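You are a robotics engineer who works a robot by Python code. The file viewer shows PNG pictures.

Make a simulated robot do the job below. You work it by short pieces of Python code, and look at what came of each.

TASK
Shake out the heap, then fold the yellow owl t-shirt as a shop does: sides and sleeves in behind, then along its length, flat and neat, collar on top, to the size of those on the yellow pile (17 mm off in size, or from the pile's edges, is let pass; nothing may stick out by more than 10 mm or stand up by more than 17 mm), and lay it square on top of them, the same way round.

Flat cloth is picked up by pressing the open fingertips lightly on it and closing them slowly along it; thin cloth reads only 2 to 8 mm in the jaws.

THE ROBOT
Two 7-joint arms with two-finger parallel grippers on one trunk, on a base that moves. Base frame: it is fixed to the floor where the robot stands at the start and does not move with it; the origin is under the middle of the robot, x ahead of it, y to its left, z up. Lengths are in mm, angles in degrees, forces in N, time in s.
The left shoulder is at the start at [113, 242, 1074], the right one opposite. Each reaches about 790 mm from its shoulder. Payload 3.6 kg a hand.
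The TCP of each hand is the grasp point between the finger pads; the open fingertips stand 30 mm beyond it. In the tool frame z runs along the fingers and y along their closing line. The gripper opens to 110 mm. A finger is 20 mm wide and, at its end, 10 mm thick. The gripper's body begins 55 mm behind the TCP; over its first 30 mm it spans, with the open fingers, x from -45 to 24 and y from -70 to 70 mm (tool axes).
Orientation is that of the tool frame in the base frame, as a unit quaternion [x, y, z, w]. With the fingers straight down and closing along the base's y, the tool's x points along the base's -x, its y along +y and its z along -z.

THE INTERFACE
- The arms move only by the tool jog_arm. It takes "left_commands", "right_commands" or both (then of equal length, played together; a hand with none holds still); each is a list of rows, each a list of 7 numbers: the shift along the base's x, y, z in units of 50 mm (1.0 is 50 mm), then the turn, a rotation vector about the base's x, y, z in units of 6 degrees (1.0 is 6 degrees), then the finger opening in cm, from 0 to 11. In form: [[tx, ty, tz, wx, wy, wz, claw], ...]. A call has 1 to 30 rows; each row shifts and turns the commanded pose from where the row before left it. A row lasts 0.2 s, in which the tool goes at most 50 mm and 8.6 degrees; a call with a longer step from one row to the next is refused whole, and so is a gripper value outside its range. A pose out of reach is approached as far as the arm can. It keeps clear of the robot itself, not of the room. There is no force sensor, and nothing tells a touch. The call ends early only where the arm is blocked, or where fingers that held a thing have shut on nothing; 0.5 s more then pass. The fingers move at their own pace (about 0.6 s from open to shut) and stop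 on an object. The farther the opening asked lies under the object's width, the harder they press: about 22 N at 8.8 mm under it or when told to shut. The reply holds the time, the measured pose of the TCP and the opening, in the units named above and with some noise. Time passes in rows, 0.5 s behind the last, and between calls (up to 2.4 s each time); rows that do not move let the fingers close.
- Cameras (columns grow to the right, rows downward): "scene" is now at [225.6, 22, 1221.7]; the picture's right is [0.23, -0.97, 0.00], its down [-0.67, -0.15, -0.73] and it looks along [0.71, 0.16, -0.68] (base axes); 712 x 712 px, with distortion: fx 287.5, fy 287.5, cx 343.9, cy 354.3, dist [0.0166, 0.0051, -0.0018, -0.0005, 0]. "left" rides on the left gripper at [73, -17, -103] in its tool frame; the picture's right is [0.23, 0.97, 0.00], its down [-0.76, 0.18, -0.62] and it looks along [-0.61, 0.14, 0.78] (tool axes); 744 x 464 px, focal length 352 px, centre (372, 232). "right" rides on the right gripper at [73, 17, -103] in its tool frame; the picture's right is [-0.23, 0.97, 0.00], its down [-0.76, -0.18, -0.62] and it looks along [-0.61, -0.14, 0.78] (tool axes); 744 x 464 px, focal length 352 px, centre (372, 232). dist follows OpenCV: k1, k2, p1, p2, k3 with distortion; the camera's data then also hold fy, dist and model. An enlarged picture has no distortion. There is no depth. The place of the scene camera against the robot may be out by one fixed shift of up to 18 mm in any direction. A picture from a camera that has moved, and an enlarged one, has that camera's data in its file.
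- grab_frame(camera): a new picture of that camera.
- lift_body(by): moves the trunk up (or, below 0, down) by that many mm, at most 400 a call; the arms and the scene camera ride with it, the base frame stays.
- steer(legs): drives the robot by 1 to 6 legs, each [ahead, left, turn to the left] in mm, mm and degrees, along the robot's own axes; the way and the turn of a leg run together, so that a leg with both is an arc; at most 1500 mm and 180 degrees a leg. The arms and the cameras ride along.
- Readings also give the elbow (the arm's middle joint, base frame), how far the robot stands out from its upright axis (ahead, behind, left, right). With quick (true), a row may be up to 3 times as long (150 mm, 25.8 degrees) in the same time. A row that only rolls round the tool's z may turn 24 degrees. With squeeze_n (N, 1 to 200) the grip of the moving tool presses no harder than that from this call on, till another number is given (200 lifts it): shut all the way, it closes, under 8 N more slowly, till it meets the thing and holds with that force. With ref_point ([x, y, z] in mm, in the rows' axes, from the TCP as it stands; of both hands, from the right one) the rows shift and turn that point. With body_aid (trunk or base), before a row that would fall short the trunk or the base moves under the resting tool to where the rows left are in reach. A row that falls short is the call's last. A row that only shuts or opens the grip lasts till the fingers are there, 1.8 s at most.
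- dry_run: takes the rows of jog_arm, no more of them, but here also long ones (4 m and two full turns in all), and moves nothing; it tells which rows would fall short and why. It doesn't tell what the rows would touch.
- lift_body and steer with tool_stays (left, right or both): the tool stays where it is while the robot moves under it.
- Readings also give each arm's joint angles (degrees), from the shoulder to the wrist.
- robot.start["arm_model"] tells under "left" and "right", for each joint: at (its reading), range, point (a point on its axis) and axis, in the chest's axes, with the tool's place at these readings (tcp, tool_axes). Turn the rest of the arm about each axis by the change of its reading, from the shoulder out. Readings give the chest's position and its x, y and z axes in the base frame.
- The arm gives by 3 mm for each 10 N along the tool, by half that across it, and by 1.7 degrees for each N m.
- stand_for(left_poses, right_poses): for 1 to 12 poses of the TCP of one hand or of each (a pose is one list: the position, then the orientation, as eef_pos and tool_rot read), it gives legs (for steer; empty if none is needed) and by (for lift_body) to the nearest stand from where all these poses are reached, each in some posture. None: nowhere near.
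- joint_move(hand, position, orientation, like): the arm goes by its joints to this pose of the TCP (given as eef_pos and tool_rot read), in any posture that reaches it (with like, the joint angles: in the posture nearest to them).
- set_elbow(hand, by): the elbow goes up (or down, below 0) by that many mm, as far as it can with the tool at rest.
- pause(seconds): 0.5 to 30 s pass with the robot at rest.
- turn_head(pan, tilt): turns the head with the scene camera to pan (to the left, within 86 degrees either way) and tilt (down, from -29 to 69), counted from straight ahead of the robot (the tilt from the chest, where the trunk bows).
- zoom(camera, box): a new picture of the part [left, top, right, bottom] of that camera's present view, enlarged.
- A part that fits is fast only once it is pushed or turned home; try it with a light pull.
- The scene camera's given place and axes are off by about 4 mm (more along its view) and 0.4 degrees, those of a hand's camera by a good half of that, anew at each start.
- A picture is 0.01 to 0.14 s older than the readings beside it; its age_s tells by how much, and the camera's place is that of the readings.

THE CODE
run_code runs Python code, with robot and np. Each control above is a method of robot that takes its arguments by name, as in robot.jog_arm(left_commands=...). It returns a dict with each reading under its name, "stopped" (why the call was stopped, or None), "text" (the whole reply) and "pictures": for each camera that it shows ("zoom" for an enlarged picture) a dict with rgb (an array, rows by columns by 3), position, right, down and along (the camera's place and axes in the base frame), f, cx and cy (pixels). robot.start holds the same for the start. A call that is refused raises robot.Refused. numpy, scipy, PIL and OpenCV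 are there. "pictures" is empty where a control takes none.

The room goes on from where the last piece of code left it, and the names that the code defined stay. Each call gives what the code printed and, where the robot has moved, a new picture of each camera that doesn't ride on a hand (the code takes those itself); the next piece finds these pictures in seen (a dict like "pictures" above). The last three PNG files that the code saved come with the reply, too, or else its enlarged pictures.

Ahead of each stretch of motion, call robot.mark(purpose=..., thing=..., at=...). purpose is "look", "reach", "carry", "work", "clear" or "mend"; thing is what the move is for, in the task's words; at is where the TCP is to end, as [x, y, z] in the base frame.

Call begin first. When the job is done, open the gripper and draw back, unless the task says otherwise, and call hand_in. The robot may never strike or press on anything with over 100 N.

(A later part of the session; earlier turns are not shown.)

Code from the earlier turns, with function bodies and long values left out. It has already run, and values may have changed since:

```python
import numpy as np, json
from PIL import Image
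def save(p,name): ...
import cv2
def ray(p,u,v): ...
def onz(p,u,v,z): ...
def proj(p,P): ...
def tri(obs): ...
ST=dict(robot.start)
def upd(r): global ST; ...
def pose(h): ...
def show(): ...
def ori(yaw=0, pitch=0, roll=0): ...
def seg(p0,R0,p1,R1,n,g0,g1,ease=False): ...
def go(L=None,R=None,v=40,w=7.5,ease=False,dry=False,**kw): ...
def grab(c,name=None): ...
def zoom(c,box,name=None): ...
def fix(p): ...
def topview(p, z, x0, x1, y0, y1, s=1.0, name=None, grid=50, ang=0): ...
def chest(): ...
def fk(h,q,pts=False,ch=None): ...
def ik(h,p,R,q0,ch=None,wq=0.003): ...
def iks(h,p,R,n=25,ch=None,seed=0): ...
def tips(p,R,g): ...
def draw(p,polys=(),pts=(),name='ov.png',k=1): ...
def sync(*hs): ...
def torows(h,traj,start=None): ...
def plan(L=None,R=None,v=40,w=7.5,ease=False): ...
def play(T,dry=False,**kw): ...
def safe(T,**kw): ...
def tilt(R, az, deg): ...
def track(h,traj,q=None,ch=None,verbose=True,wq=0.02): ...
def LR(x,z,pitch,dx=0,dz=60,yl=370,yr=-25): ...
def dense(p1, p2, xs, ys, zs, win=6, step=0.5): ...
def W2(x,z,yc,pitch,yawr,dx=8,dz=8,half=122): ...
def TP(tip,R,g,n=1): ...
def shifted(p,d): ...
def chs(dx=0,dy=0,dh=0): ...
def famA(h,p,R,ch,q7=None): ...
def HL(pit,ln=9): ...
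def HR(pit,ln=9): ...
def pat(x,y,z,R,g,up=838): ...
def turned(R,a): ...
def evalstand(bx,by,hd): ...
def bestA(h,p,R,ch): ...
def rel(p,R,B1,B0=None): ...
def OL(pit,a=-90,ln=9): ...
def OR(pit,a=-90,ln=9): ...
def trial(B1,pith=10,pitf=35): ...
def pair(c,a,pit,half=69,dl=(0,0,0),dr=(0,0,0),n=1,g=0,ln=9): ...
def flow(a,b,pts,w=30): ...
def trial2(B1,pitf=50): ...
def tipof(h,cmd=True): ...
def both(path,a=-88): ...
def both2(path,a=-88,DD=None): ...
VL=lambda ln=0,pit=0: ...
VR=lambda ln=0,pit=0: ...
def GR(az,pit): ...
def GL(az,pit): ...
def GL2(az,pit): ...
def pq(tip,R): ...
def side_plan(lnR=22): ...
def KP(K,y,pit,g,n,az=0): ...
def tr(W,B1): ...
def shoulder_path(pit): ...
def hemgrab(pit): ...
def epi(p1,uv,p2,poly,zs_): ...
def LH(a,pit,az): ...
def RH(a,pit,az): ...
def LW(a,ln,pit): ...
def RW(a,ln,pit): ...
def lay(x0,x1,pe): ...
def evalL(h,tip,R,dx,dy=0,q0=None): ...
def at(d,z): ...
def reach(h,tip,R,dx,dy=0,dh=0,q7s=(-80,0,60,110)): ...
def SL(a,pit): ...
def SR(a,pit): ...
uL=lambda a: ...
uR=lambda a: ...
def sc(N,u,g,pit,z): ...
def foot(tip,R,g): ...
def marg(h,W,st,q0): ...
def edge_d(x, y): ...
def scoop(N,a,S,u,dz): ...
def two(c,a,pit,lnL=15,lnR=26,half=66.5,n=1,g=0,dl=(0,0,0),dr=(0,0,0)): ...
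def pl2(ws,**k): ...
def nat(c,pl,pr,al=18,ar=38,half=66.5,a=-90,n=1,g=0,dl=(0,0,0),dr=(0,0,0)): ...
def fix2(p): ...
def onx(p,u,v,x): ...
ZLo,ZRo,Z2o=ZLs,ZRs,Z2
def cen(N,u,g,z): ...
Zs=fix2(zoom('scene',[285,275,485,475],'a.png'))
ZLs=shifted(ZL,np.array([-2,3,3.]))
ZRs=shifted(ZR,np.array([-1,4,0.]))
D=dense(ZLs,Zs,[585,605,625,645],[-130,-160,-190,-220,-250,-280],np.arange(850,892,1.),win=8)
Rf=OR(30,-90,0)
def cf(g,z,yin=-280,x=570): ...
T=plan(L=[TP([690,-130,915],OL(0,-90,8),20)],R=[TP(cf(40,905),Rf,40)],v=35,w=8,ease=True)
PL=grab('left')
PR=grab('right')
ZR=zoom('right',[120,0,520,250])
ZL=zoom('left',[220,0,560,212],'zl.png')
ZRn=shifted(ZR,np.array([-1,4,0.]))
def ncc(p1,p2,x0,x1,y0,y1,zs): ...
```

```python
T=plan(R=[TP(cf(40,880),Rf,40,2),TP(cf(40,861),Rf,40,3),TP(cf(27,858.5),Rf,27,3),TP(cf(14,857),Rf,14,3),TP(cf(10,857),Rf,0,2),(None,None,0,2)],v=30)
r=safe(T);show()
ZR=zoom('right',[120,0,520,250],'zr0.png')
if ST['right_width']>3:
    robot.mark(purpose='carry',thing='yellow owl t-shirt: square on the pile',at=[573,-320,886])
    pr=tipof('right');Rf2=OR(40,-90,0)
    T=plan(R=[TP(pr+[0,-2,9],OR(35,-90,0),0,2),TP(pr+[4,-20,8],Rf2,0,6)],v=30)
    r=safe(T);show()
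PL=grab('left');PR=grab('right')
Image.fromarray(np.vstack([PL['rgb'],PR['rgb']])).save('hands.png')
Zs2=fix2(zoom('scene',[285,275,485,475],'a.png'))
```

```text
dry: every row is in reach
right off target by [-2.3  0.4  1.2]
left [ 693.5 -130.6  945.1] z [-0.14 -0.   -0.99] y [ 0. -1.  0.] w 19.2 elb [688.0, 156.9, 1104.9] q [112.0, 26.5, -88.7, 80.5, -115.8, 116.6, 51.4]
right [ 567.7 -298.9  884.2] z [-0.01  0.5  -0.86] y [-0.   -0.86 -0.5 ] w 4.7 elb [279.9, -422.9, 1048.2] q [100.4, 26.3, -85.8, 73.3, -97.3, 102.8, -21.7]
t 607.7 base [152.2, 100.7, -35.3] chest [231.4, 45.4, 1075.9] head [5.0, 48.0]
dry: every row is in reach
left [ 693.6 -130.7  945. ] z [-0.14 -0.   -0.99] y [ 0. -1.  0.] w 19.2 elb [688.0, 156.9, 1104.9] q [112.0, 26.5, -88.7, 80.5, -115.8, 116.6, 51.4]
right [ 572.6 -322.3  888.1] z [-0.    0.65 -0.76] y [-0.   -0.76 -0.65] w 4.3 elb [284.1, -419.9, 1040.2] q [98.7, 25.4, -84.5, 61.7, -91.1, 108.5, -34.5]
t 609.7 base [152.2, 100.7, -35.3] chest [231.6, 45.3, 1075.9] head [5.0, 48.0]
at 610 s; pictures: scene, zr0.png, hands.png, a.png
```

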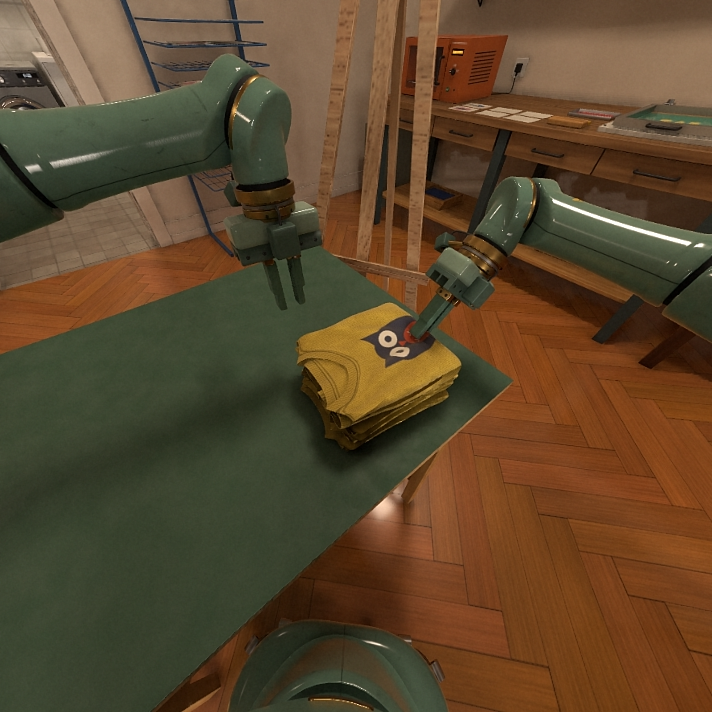

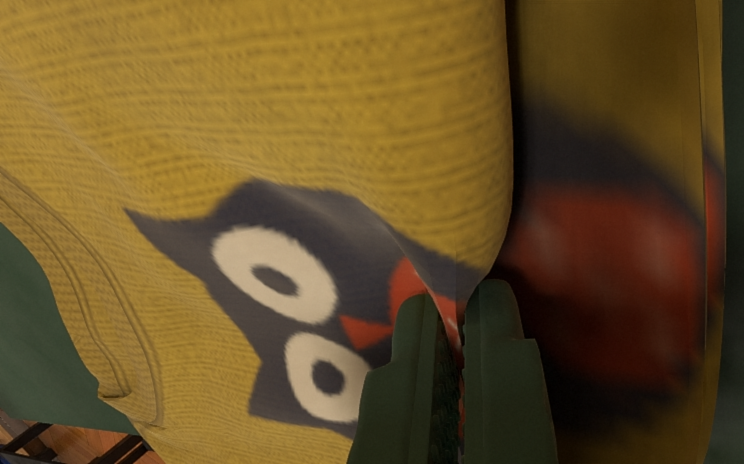

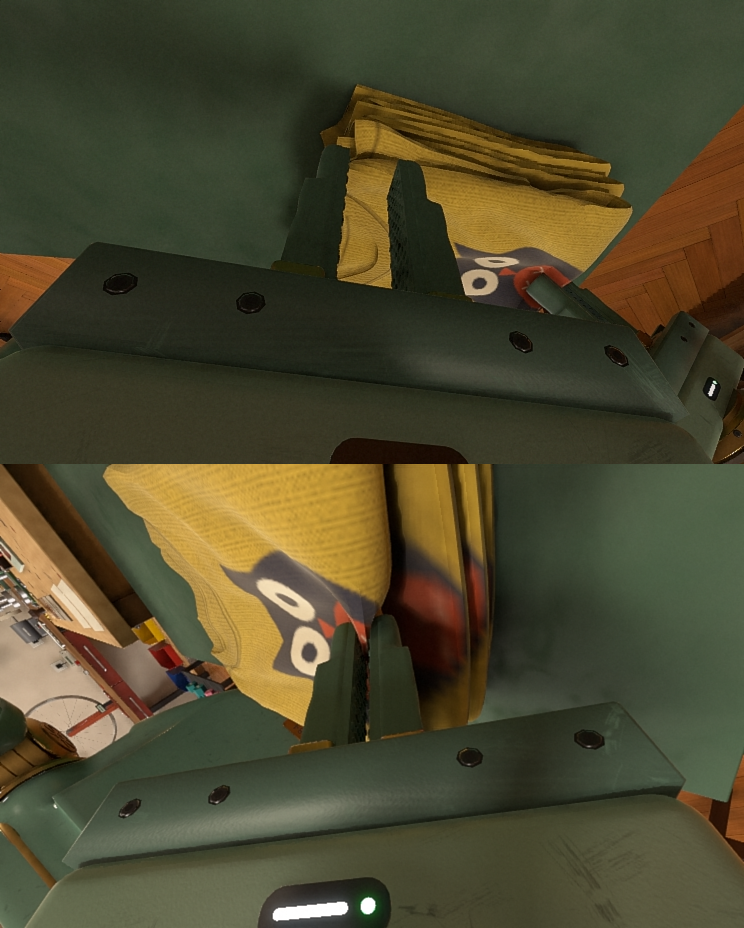

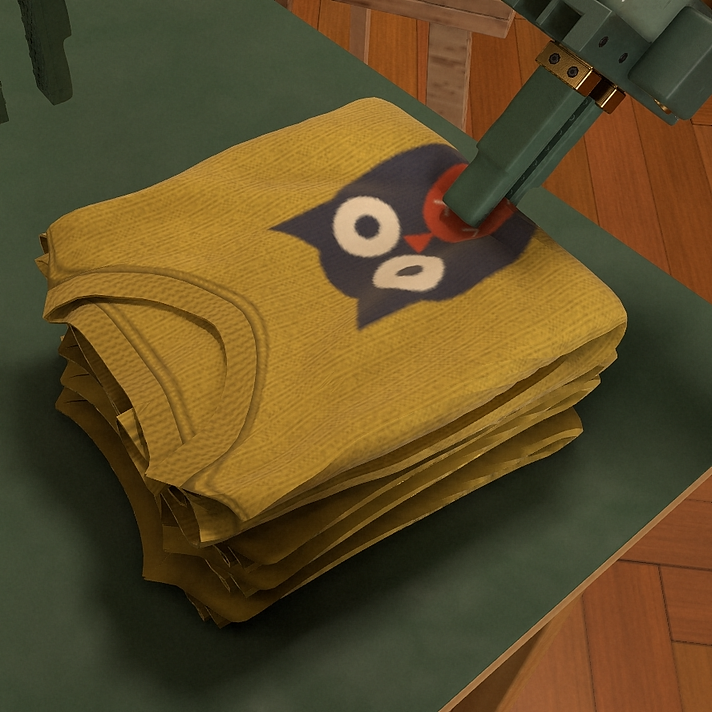

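```python
def mv(n,a,b_,z): print(n,onz(Zs,*a,z).round(0)[:2],'->',onz(Zs2,*b_,z).round(0)[:2])
mv('near tip',(112,496),(145,475),866);mv('far tip',(19,326),(43,317),860);mv('near ear',(335,361),(359,331),870);mv('far ear',(240,243),(270,228),873)
mv('H near corner',(173,561),(201,546),857);mv('H flap',(103,424),(130,410),865);mv('near fold',(614,356),(627,318),868);mv('far fold',(358,101),(378,98),872)
ZL2=zoom('left',[220,0,560,212],'zl.png')
print('H far corner',onz(ZL,280,246,852).round(0))
Z2=fix2(zoom('scene',[288,325,378,425],'b.png'))
```

```text
near tip [526. -88.] -> [ 528. -103.]
far tip [625. -92.] -> [ 624. -103.]
near ear [ 534. -195.] -> [ 542. -212.]
far ear [ 608. -195.] -> [ 610. -211.]
H near corner [495. -97.] -> [ 496. -109.]
H flap [ 557. -100.] -> [ 558. -112.]
near fold [ 479. -297.] -> [ 491. -316.]
far fold [ 666. -301.] -> [ 663. -311.]
H far corner [ 682. -118.  852.]
at 610 s; pictures: zl.png, b.png
```

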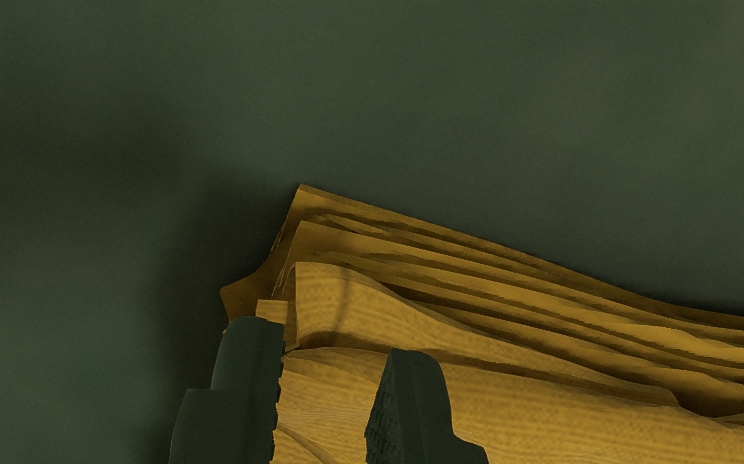

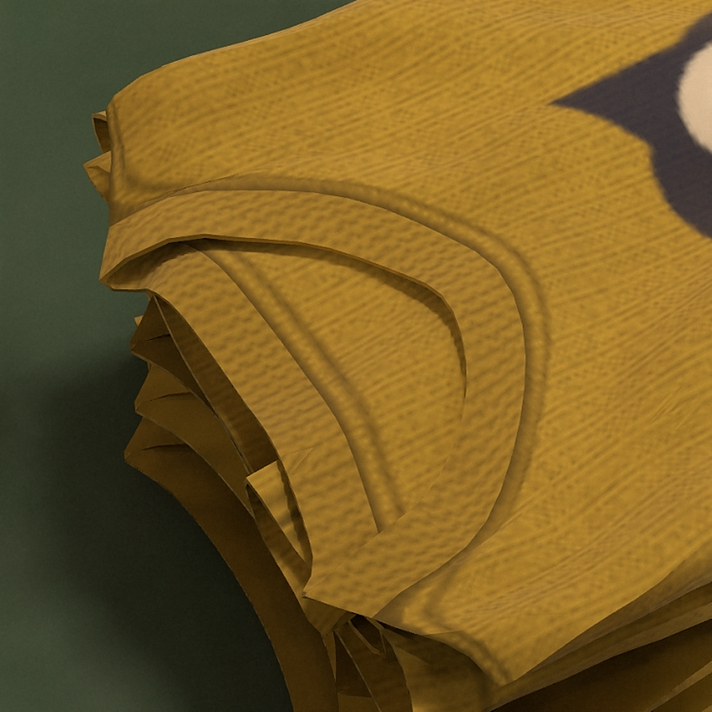

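```python
pr=tipof('right');print(pr)
T=plan(R=[TP(pr+[0,-5,0],Rf2,0,2),TP(pr+[0,-5,-5],Rf2,0,2)],v=30);r=safe(T)
robot.mark(purpose='clear',thing='fold of the yellow owl t-shirt',at=[572,-320,935])
pr=tipof('right')
T=plan(R=[TP(pr+[0,-4,1],Rf2,18,2),TP(pr+[0,-18,6],OR(36,-90,0),22,3),TP(pr+[0,-26,30],OR(24,-90,0),26,2),TP([560,-315,915],OR(5,-85,6),40,3)],v=30,w=8);r=safe(T);show()
PL=grab('left');PR=grab('right')
Image.fromarray(np.vstack([PL['rgb'],PR['rgb']])).save('hands.png')
Zs=fix2(zoom('scene',[285,275,485,475],'a.png'))
topview(Zs,866,450,700,-350,-70,3,'top.png',grid=20)
```

```text
[ 574.         -304.33012702  865.        ]
dry: every row is in reach
dry: every row is in reach
right off target by [-2.3  1.4  0.7]
left [ 693.5 -130.4  945.1] z [-0.14 -0.   -0.99] y [ 0. -1.  0.] w 19.2 elb [688.0, 156.9, 1104.9] q [112.0, 26.5, -88.7, 80.5, -115.8, 116.6, 51.4]
right [ 554.8 -316.5  945.4] z [ 0.1   0.09 -0.99] y [ 0.09 -0.99 -0.09] w 40.3 elb [264.1, -431.0, 1115.0] q [114.3, 29.5, -91.4, 90.0, -112.1, 103.5, -11.9]
t 613.2 base [152.2, 100.7, -35.3] chest [231.5, 45.6, 1075.9] head [5.0, 48.0]
at 613 s; pictures: scene, hands.png, a.png, top.png
```

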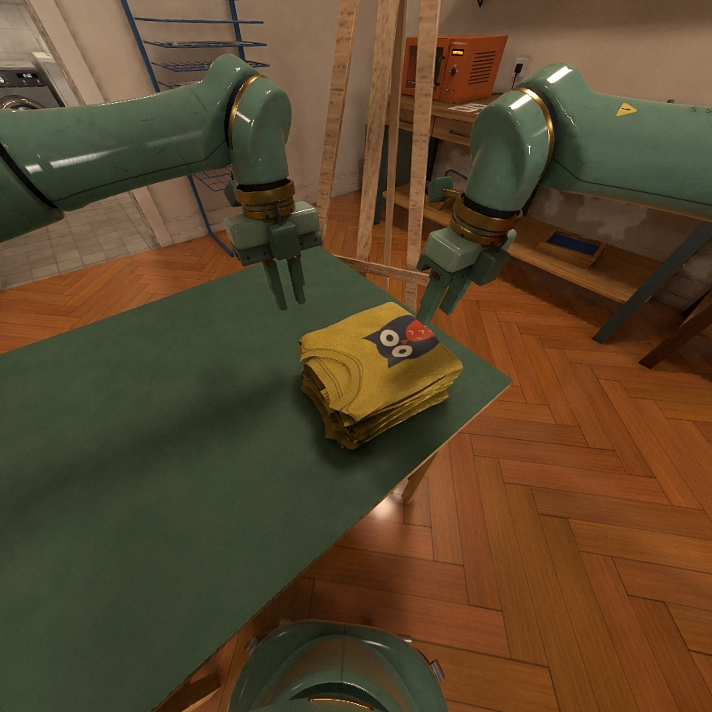

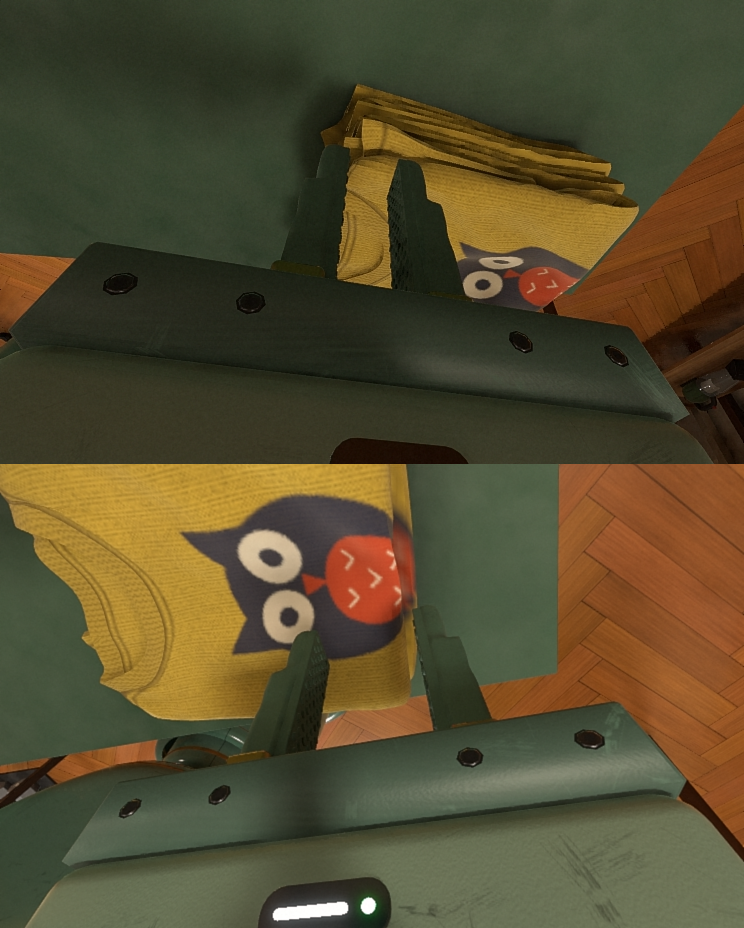

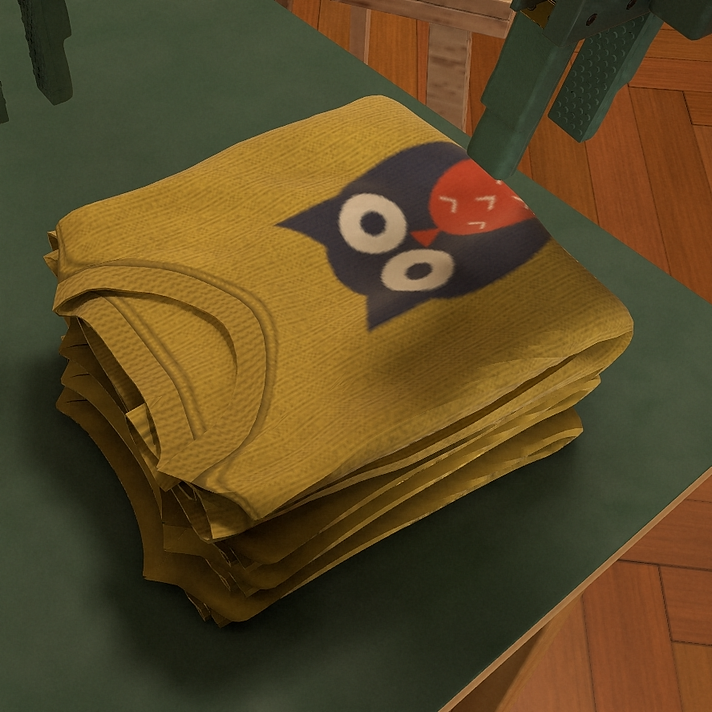

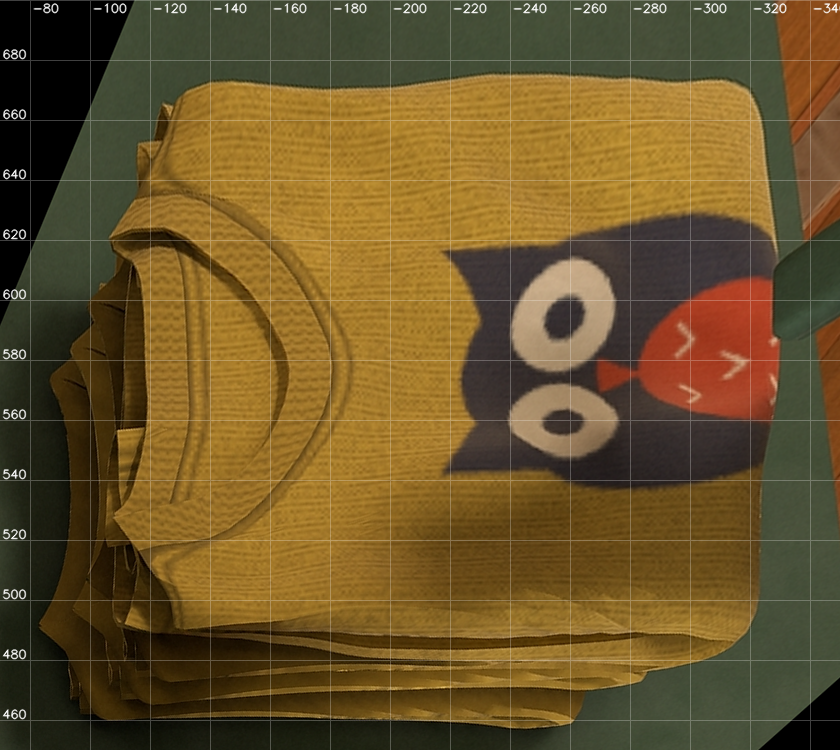

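```python
ZR=zoom('right',[0,0,440,274],'zr.png');ZL=zoom('left',[320,70,660,320],'zl.png')
ZRs=shifted(ZR,np.array([-1,4,0.]));ZLs=shifted(ZL,np.array([-2,3,3.]))
def dense2(p1,p2,xs,ys,zs,win=9):
    o=np.arange(-win,win+.01,.5);OX,OY=np.meshgrid(o,o);R=np.zeros((len(xs),len(ys),2))
    G=[cv2.cvtColor(p['rgb'],cv2.COLOR_RGB2GRAY).astype(np.float32) for p in(p1,p2)]
    for i,x in enumerate(xs):
        for j,y in enumerate(ys):
            best=(-1,0)
            for z in zs:
                P=np.stack([x+OX.ravel(),y+OY.ravel(),np.full(OX.size,z)],1)
                a=[cv2.remap(g,*[c.reshape(OX.shape).astype(np.float32) for c in proj(p,P).T],cv2.INTER_LINEAR) for g,p in zip(G,(p1,p2))]
                a=[cv2.GaussianBlur(b,(0,0),1)-cv2.GaussianBlur(b,(0,0),5) for b in a];c=(a[0]*a[1]).sum()/np.sqrt((a[0]**2).sum()*(a[1]**2).sum()+1e-6)
                if c>best[0]:best=(c,z)
            R[i,j]=best
    return R
xs=[645,625,605,585,565,545,525,505];ys=[-135,-160,-185,-210,-235,-260,-285,-305]
D=dense2(ZRs,Zs,xs,ys,np.arange(852,892,1.))
for i,x in enumerate(xs): print(x,' '.join('%3d(%.1f)'%(D[i,j,1],D[i,j,0]) for j in range(len(ys))))
```

```text
645 852(0.5) 879(0.2) 869(0.2) 863(0.3) 852(0.0) 852(0.0) 852(0.0) 852(0.0)
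625 858(0.7) 871(0.5) 855(0.3) 860(0.2) 873(0.2) 864(0.2) 877(0.2) 869(0.3)
605 869(0.2) 858(0.6) 870(0.4) 875(0.5) 881(0.6) 881(0.4) 884(0.8) 885(0.5)
585 860(0.4) 856(0.4) 869(0.7) 873(0.1) 868(0.6) 885(0.3) 867(0.4) 873(0.2)
565 862(0.2) 867(0.2) 868(0.4) 870(0.2) 865(0.6) 868(0.7) 877(0.3) 874(0.5)
545 861(0.4) 863(0.6) 864(0.4) 867(0.4) 874(0.4) 872(0.5) 877(0.4) 879(0.8)
525 871(0.2) 856(0.5) 877(0.4) 870(0.3) 875(0.4) 888(0.1) 877(0.9) 878(0.8)
505 869(0.4) 853(0.3) 865(0.3) 884(0.3) 855(0.1) 874(0.2) 877(0.8) 872(0.4)
at 613 s; pictures: zr.png, zl.png
```

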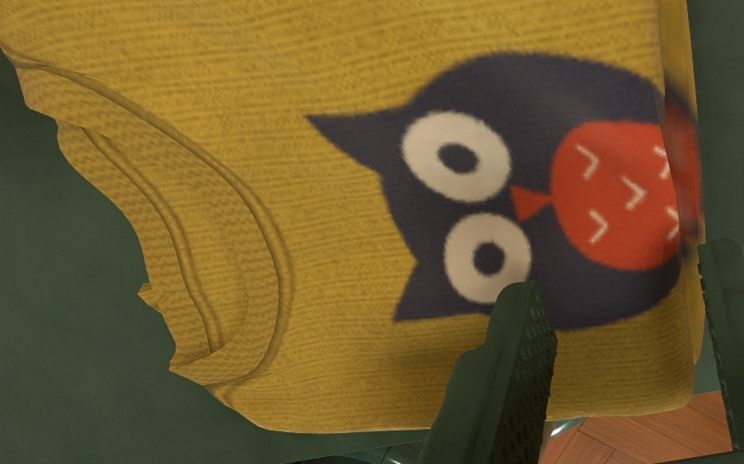

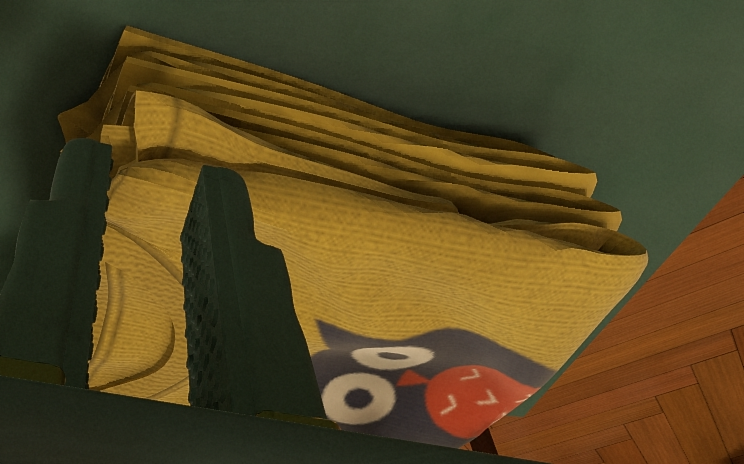

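```python
robot.mark(purpose='work',thing='folded yellow owl t-shirt: pat it flat',at=[571,-236,885])
sync('right')
Rp=RH(0,0,0)
def pat2(x,y,z,R,g,up=896): return [TP([x,y,up],R,g,2),TP([x,y,z+12],R,g,2),TP([x,y,z],R,g,2),TP([x,y,z],R,g,2),TP([x,y,up],R,g,2)]
W=pat2(571,-302,855.5,Rp,78)+pat2(571,-268,855.5,Rp,78)+pat2(571,-234,857,Rp,78)+[TP([540,-300,925],RH(-30,0,0),78,3)]
T=plan(R=W,v=40,w=8.3);print(len(T['right']))
r=safe(T);show()
PL=grab('left');PR=grab('right')
Image.fromarray(np.vstack([PL['rgb'],PR['rgb']])).save('hands.png')
Zs=fix2(zoom('scene',[285,275,485,475],'a.png'))
topview(Zs,866,450,700,-350,-70,3,'top.png',grid=20)
```

```text
43
dry: every row is in reach
left [ 693.9 -131.3  944.7] z [-0.14 -0.   -0.99] y [ 0. -1.  0.] w 19.2 elb [688.1, 156.0, 1104.9] q [111.9, 26.4, -88.7, 80.4, -115.8, 116.6, 51.3]
right [ 540.1 -300.6  954.2] z [ 0.  0. -1.] y [ 0.87 -0.5   0.  ] w 78.1 elb [273.9, -417.1, 1149.0] q [121.6, 26.1, -99.1, 92.0, -108.9, 105.9, -64.3]
t 622.6 base [152.2, 100.7, -35.3] chest [231.4, 45.2, 1076.0] head [5.0, 48.0]
at 623 s; pictures: scene, hands.png, a.png, top.png
```

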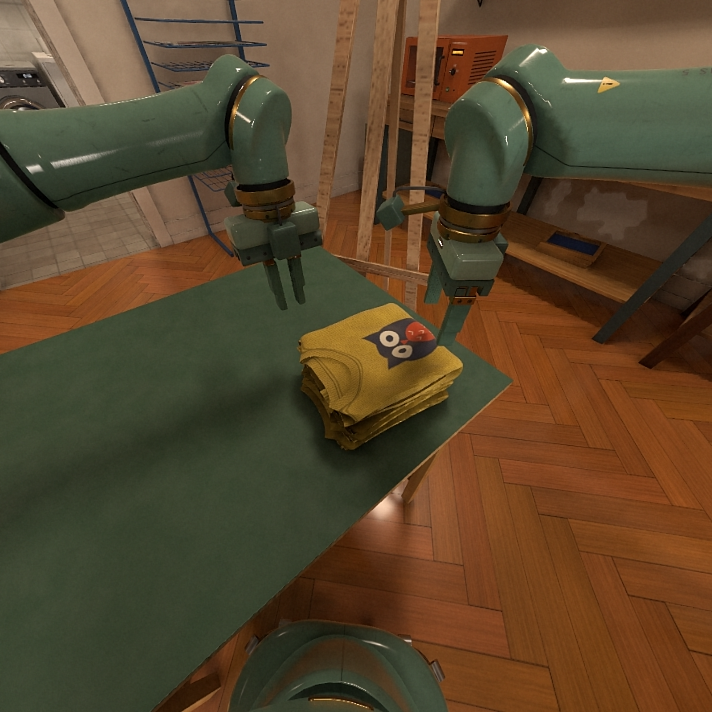

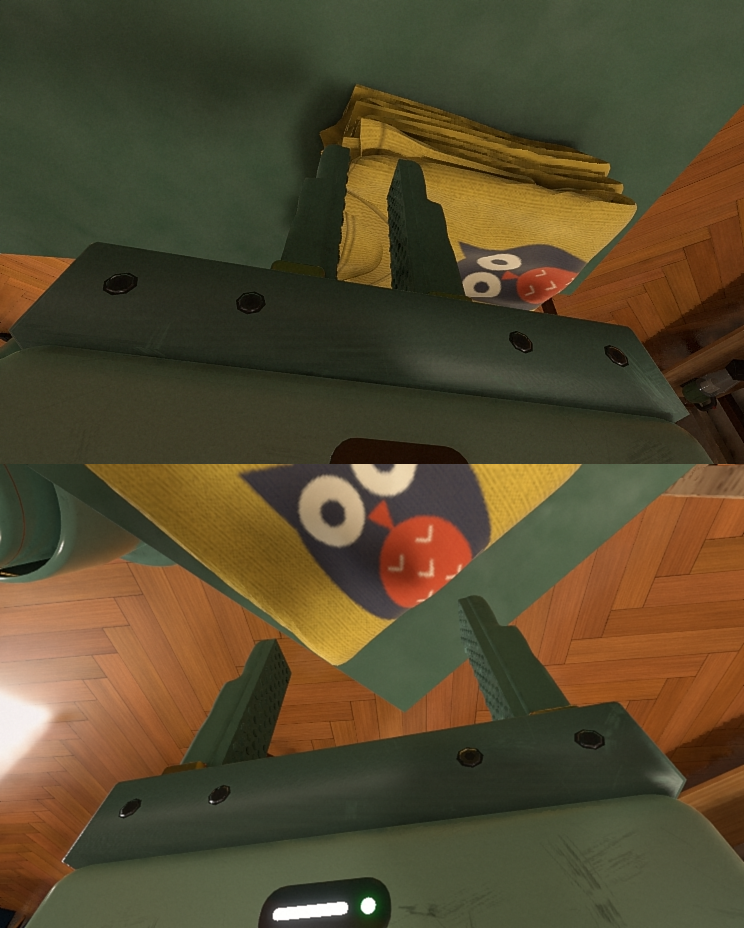

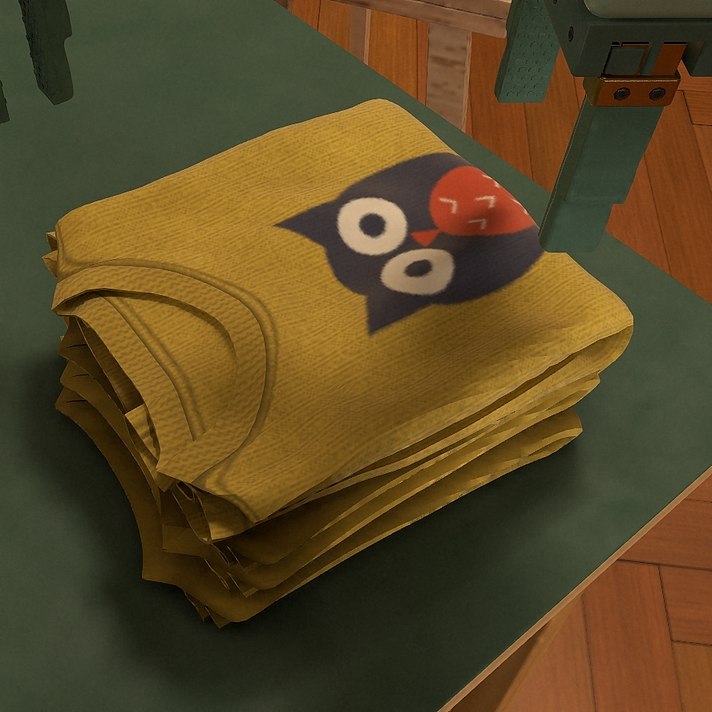

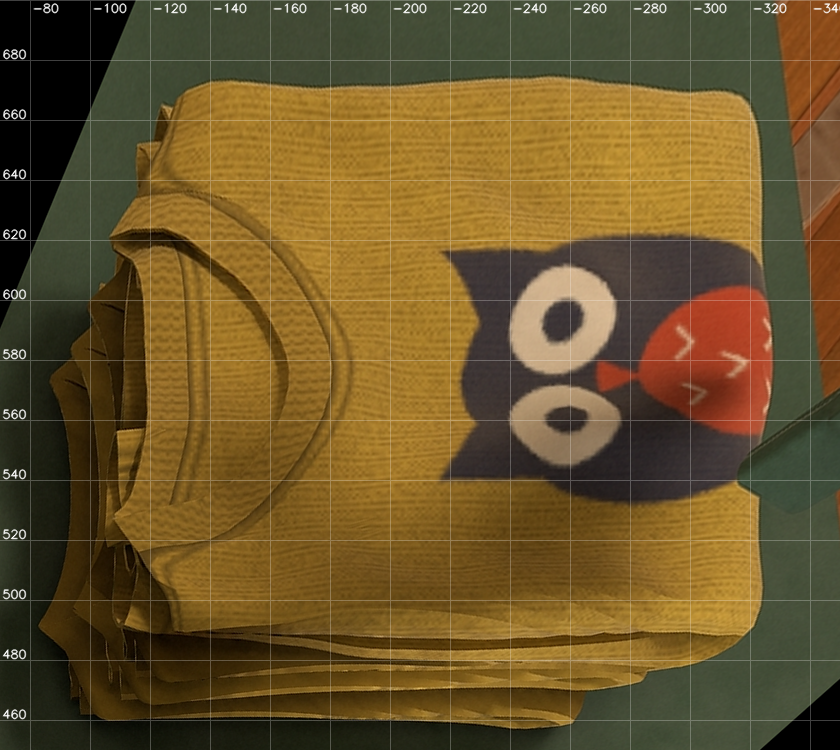

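```python
ZR=zoom('right',[80,0,600,220],'zr.png');ZL=zoom('left',[320,70,660,320],'zl.png')
ZRs=shifted(ZR,np.array([-1,4,0.]));ZLs=shifted(ZL,np.array([-2,3,3.]))
print(np.round(ZRs['position']),np.round(ZLs['position']),np.round(Zs['position']))
xs=[645,625,605,585,565,545,525,505];ys=[-235,-260,-285,-305]
D=dense2(ZRs,Zs,xs,ys,np.arange(852,892,1.))
for i,x in enumerate(xs): print(x,' '.join('%3d(%.1f)'%(D[i,j,1],D[i,j,0]) for j in range(len(ys))))
xs=[650,635,620,605,585,565];ys=[-150,-175,-200,-225,-250,-275,-300]
D=dense2(ZLs,Zs,xs,ys,np.arange(852,892,1.))
for i,x in enumerate(xs): print(x,' '.join('%3d(%.1f)'%(D[i,j,1],D[i,j,0]) for j in range(len(ys))))
Z2=fix2(zoom('scene',[385,335,475,425],'b.png'))
```

```text
[ 591. -243. 1058.] [ 779. -112. 1041.] [ 337.  -21. 1204.]
645 852(0.0) 852(0.0) 852(0.0) 865(0.1)
625 852(0.0) 852(0.0) 863(0.1) 886(0.1)
605 852(0.0) 889(0.1) 879(0.3) 879(0.4)
585 852(0.0) 852(0.3) 873(0.2) 879(0.5)
565 865(0.3) 872(0.7) 859(0.3) 877(0.7)
545 872(0.3) 876(0.6) 879(0.8) 878(0.6)
525 875(0.3) 871(0.9) 872(0.8) 875(0.7)
505 875(0.4) 877(0.6) 876(0.4) 877(0.3)
650 866(0.1) 876(0.2) 880(0.2) 882(0.3) 882(0.3) 858(0.3) 860(0.2)
635 872(0.2) 872(0.1) 852(0.3) 859(0.2) 859(0.2) 863(0.2) 869(0.2)
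620 871(0.3) 859(0.3) 880(0.2) 873(0.3) 869(0.5) 868(0.8) 871(0.7)
605 852(0.3) 873(0.3) 868(0.1) 873(0.5) 870(0.3) 889(0.2) 870(0.4)
585 870(0.4) 881(0.2) 885(0.2) 876(0.2) 864(0.4) 862(0.4) 881(0.1)
565 868(0.1) 883(0.2) 859(0.2) 884(0.8) 882(0.5) 855(0.3) 857(0.4)
at 623 s; pictures: zr.png, zl.png, b.png
```

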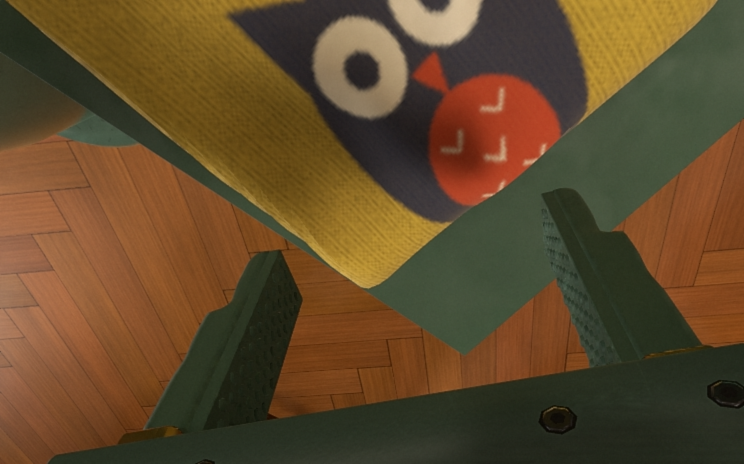

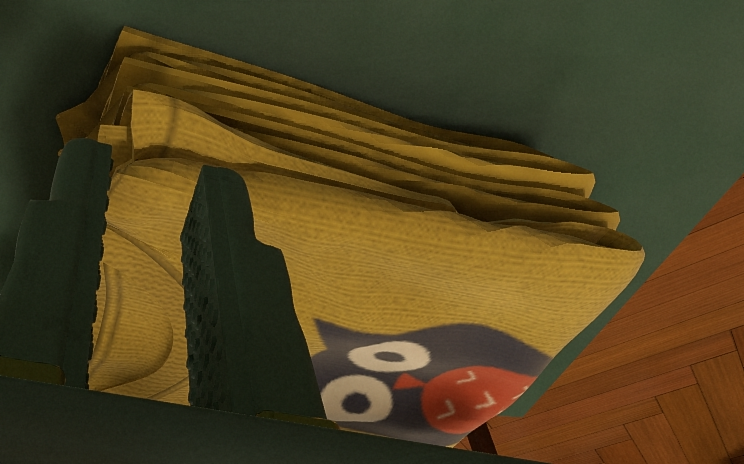

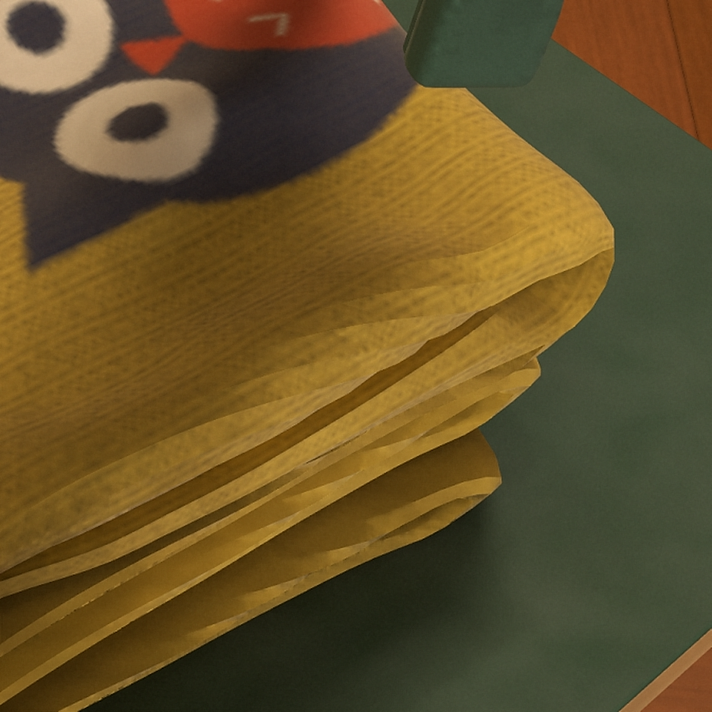

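```python
Z2=fix2(zoom('scene',[285,320,345,380],'b.png'));ZL2=zoom('left',[315,75,435,175],'zl.png');ZL2s=shifted(ZL2,np.array([-2,3,3.]))
# pile edges seen by the left camera: bottom, middle shirts
for n,q,z in[('bottom sh',(124,27),800),('mid sh',(128,57),820),('bottom fold',(594,175),797),('mid fold',(619,212),816)]:
    print(n,onz(ZLs,*q,z).round(0))
for z in(845,852,860): print(z,[onz(ZLs,*q,z).round(0)[:2].tolist() for q in[(133,90),(135,158),(230,128),(350,172),(455,203),(560,225),(640,245)]])
for z in(860,866,872): print('C',z,[onz(ZLs,*q,z).round(0)[:2].tolist() for q in[(128,166),(180,158),(300,180),(400,203),(500,228),(640,252)]])
```

```text
bottom sh [ 672. -119.  800.]
mid sh [ 671. -121.  820.]
bottom fold [ 656. -333.  797.]
mid fold [ 652. -339.  816.]
845 [[673.0, -124.0], [647.0, -130.0], [667.0, -159.0], [660.0, -206.0], [657.0, -249.0], [657.0, -293.0], [656.0, -329.0]]
852 [[676.0, -124.0], [652.0, -129.0], [671.0, -157.0], [665.0, -202.0], [661.0, -244.0], [662.0, -286.0], [661.0, -321.0]]
860 [[681.0, -123.0], [657.0, -129.0], [676.0, -155.0], [669.0, -199.0], [666.0, -238.0], [667.0, -279.0], [666.0, -312.0]]
C 860 [[654.0, -127.0], [661.0, -143.0], [662.0, -184.0], [662.0, -221.0], [660.0, -260.0], [663.0, -314.0]]
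C 866 [[658.0, -127.0], [665.0, -142.0], [666.0, -182.0], [666.0, -217.0], [664.0, -255.0], [667.0, -308.0]]
C 872 [[662.0, -126.0], [669.0, -141.0], [670.0, -179.0], [670.0, -213.0], [668.0, -250.0], [671.0, -301.0]]
at 623 s; pictures: b.png, zl.png
```

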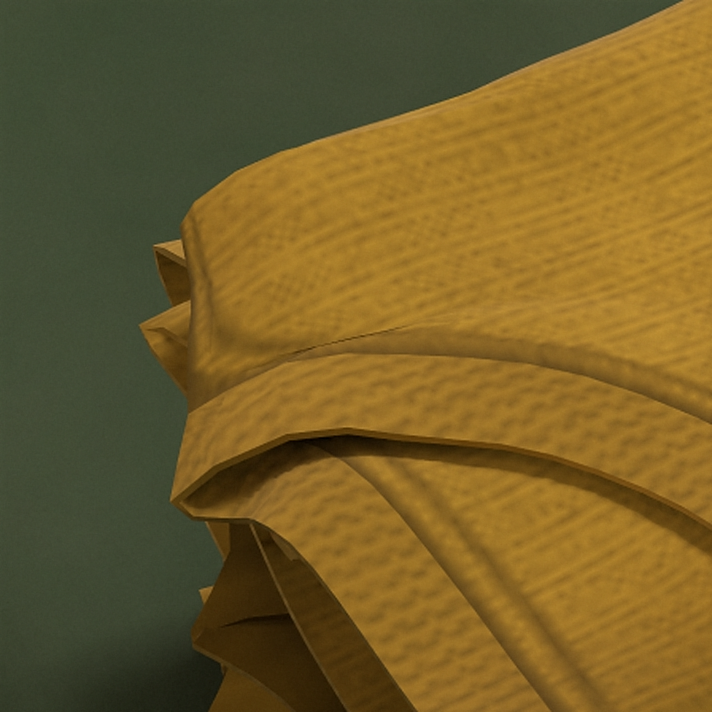

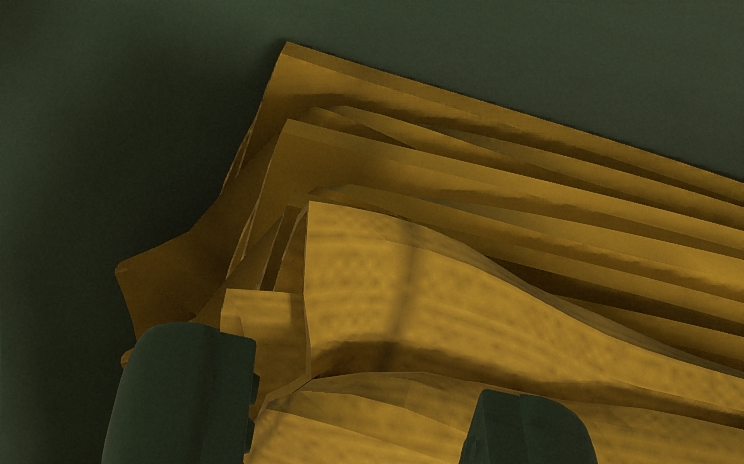

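```python
print(tri([(ZL2s,309,200),(Z2,153,245)]),tri([(ZL2s,226,289),(Z2,139,324)]))
sync('left','right')
robot.mark(purpose='work',thing='folded yellow owl t-shirt: tuck the hem corner in, press the side folds',at=[502,-277,884])
Rn=OR(0,-90,3);Rl=OL(0,-90,0)
Rw=pat2(502,-277,854,Rn,40,up=894)+pat2(502,-190,854,Rn,40,up=894)
Lw=[TP([700,-140,875],Rl,12),TP([698,-140,844],Rl,12),TP([684,-140,844],Rl,12),TP([670,-140,844],Rl,12,4),TP([670,-140,844],Rl,12),TP([696,-140,846],Rl,12),TP([698,-138,880],Rl,12),TP([692,-131,915],OL(0,-90,8),20),None,None]
T=plan(L=Lw,R=Rw,v=40,w=8.3);print(len(T['right']))
r=safe(T);show()
PL=grab('left');PR=grab('right')
ZL2=zoom('left',[315,75,435,175],'zl.png');ZL=zoom('left',[320,70,660,320],'zl2.png')
Zs=fix2(zoom('scene',[285,275,485,475],'a.png'))
```

```text
(array([ 677. , -125.7,  853.4]), [2.0, 2.0]) (array([ 662.8, -117.5,  854.3]), [1.8, 1.8])
29
dry: every row is in reach
left [ 696.4 -131.2  944.6] z [-0.14  0.   -0.99] y [ 0. -1. -0.] w 20.5 elb [687.0, 155.0, 1108.0] q [112.3, 26.0, -89.6, 79.4, -115.3, 116.5, 50.8]
right [ 500.7 -190.2  923.8] z [ 0.05  0.01 -1.  ] y [-0.   -1.   -0.01] w 40.3 elb [299.1, -408.0, 1105.9] q [111.7, 21.9, -89.0, 111.3, -119.9, 108.2, 19.8]
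t 628.9 base [152.2, 100.7, -35.3] chest [231.5, 45.5, 1076.6] head [5.0, 48.0]
at 629 s; pictures: scene, zl.png, zl2.png, a.png
```

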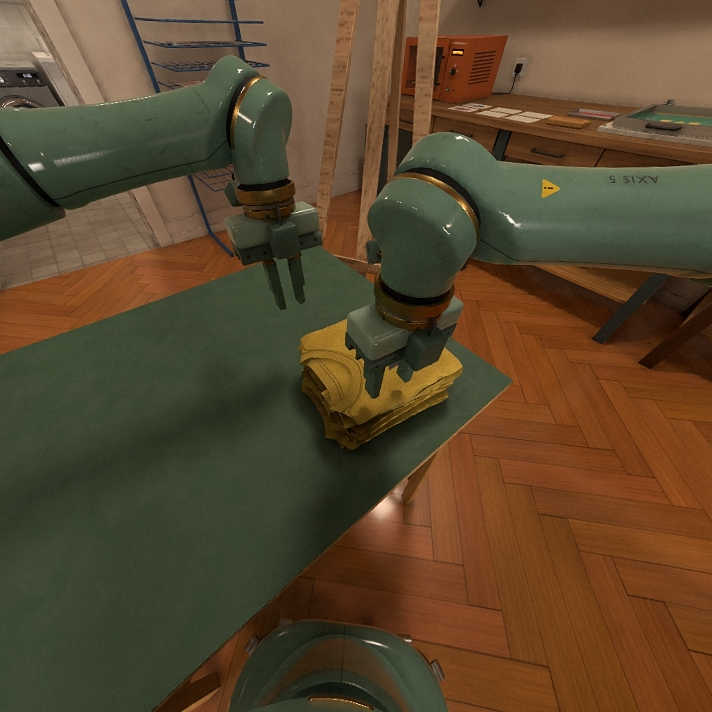

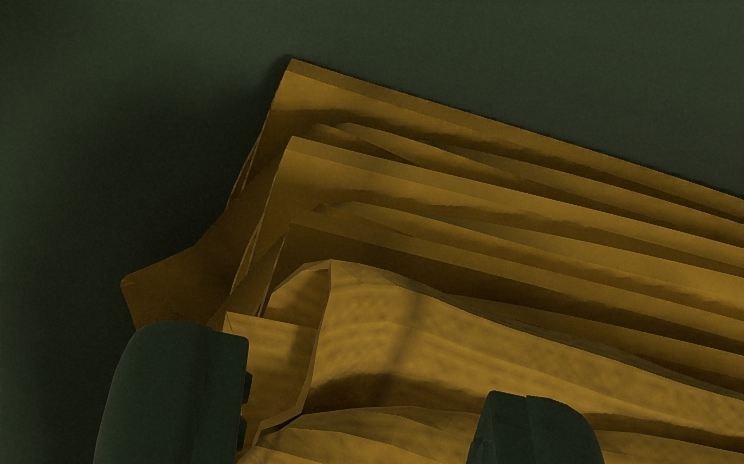

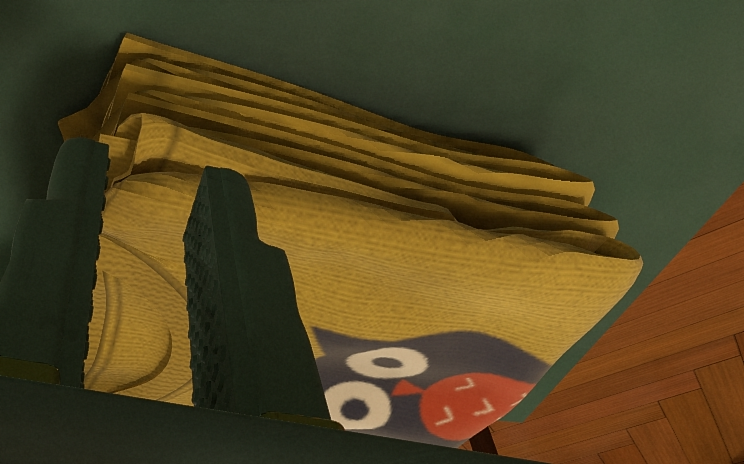

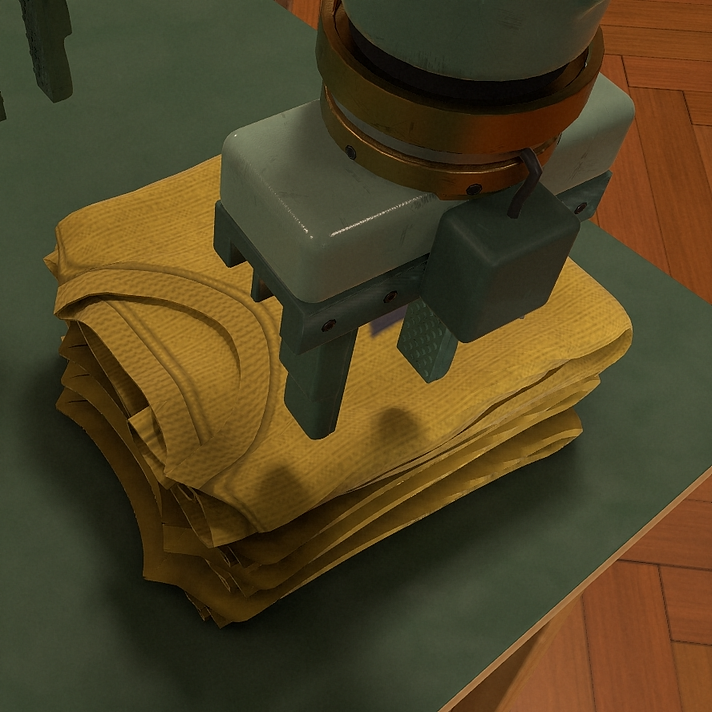

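```python
robot.mark(purpose='work',thing='folded yellow owl t-shirt: pat it flat',at=[652,-277,881])
Rn=OR(0,-90,9);Rl=OL(0,-90,6)
Rw=pat2(560,-277,856,Rn,40,up=894)+[TP([490,-300,925],OR(0,-80,8),40,3),None,None,None,None,None]
Lw=pat2(651,-190,852,Rl,24,up=892)+[TP([651,-235,892],OL(0,-90,4),36,3)]+pat2(651,-277,851.5,OL(0,-90,2),40,up=892)
T=plan(L=Lw,R=Rw,v=40,w=8.3);print(len(T['right']))
r=safe(T);show()
ZLa=shifted(zoom('left',[0,0,520,324],'zl.png'),np.array([-2,3,3.]));ZRa=shifted(zoom('right',[0,0,460,240],'zr.png'),np.array([-1,4,0.]))
Zs=fix2(zoom('scene',[285,275,485,475],'a.png'))
```

```text
24
dry: every row is in reach
left [ 652.4 -277.7  921.8] z [-0.04  0.01 -1.  ] y [ 0.   -1.   -0.01] w 39.7 elb [600.0, 5.0, 1102.0] q [111.3, -6.1, -93.8, 42.5, -117.1, 112.2, 47.4]
right [ 486.  -301.2  954.2] z [ 0.13  0.03 -0.99] y [ 0.17 -0.98 -0.  ] w 40.3 elb [212.9, -453.0, 1121.9] q [116.4, 39.6, -90.3, 111.1, -115.7, 104.5, -6.3]
t 634.3 base [152.2, 100.7, -35.3] chest [231.3, 45.4, 1076.6] head [5.0, 48.0]
at 634 s; pictures: scene, zl.png, zr.png, a.png
```

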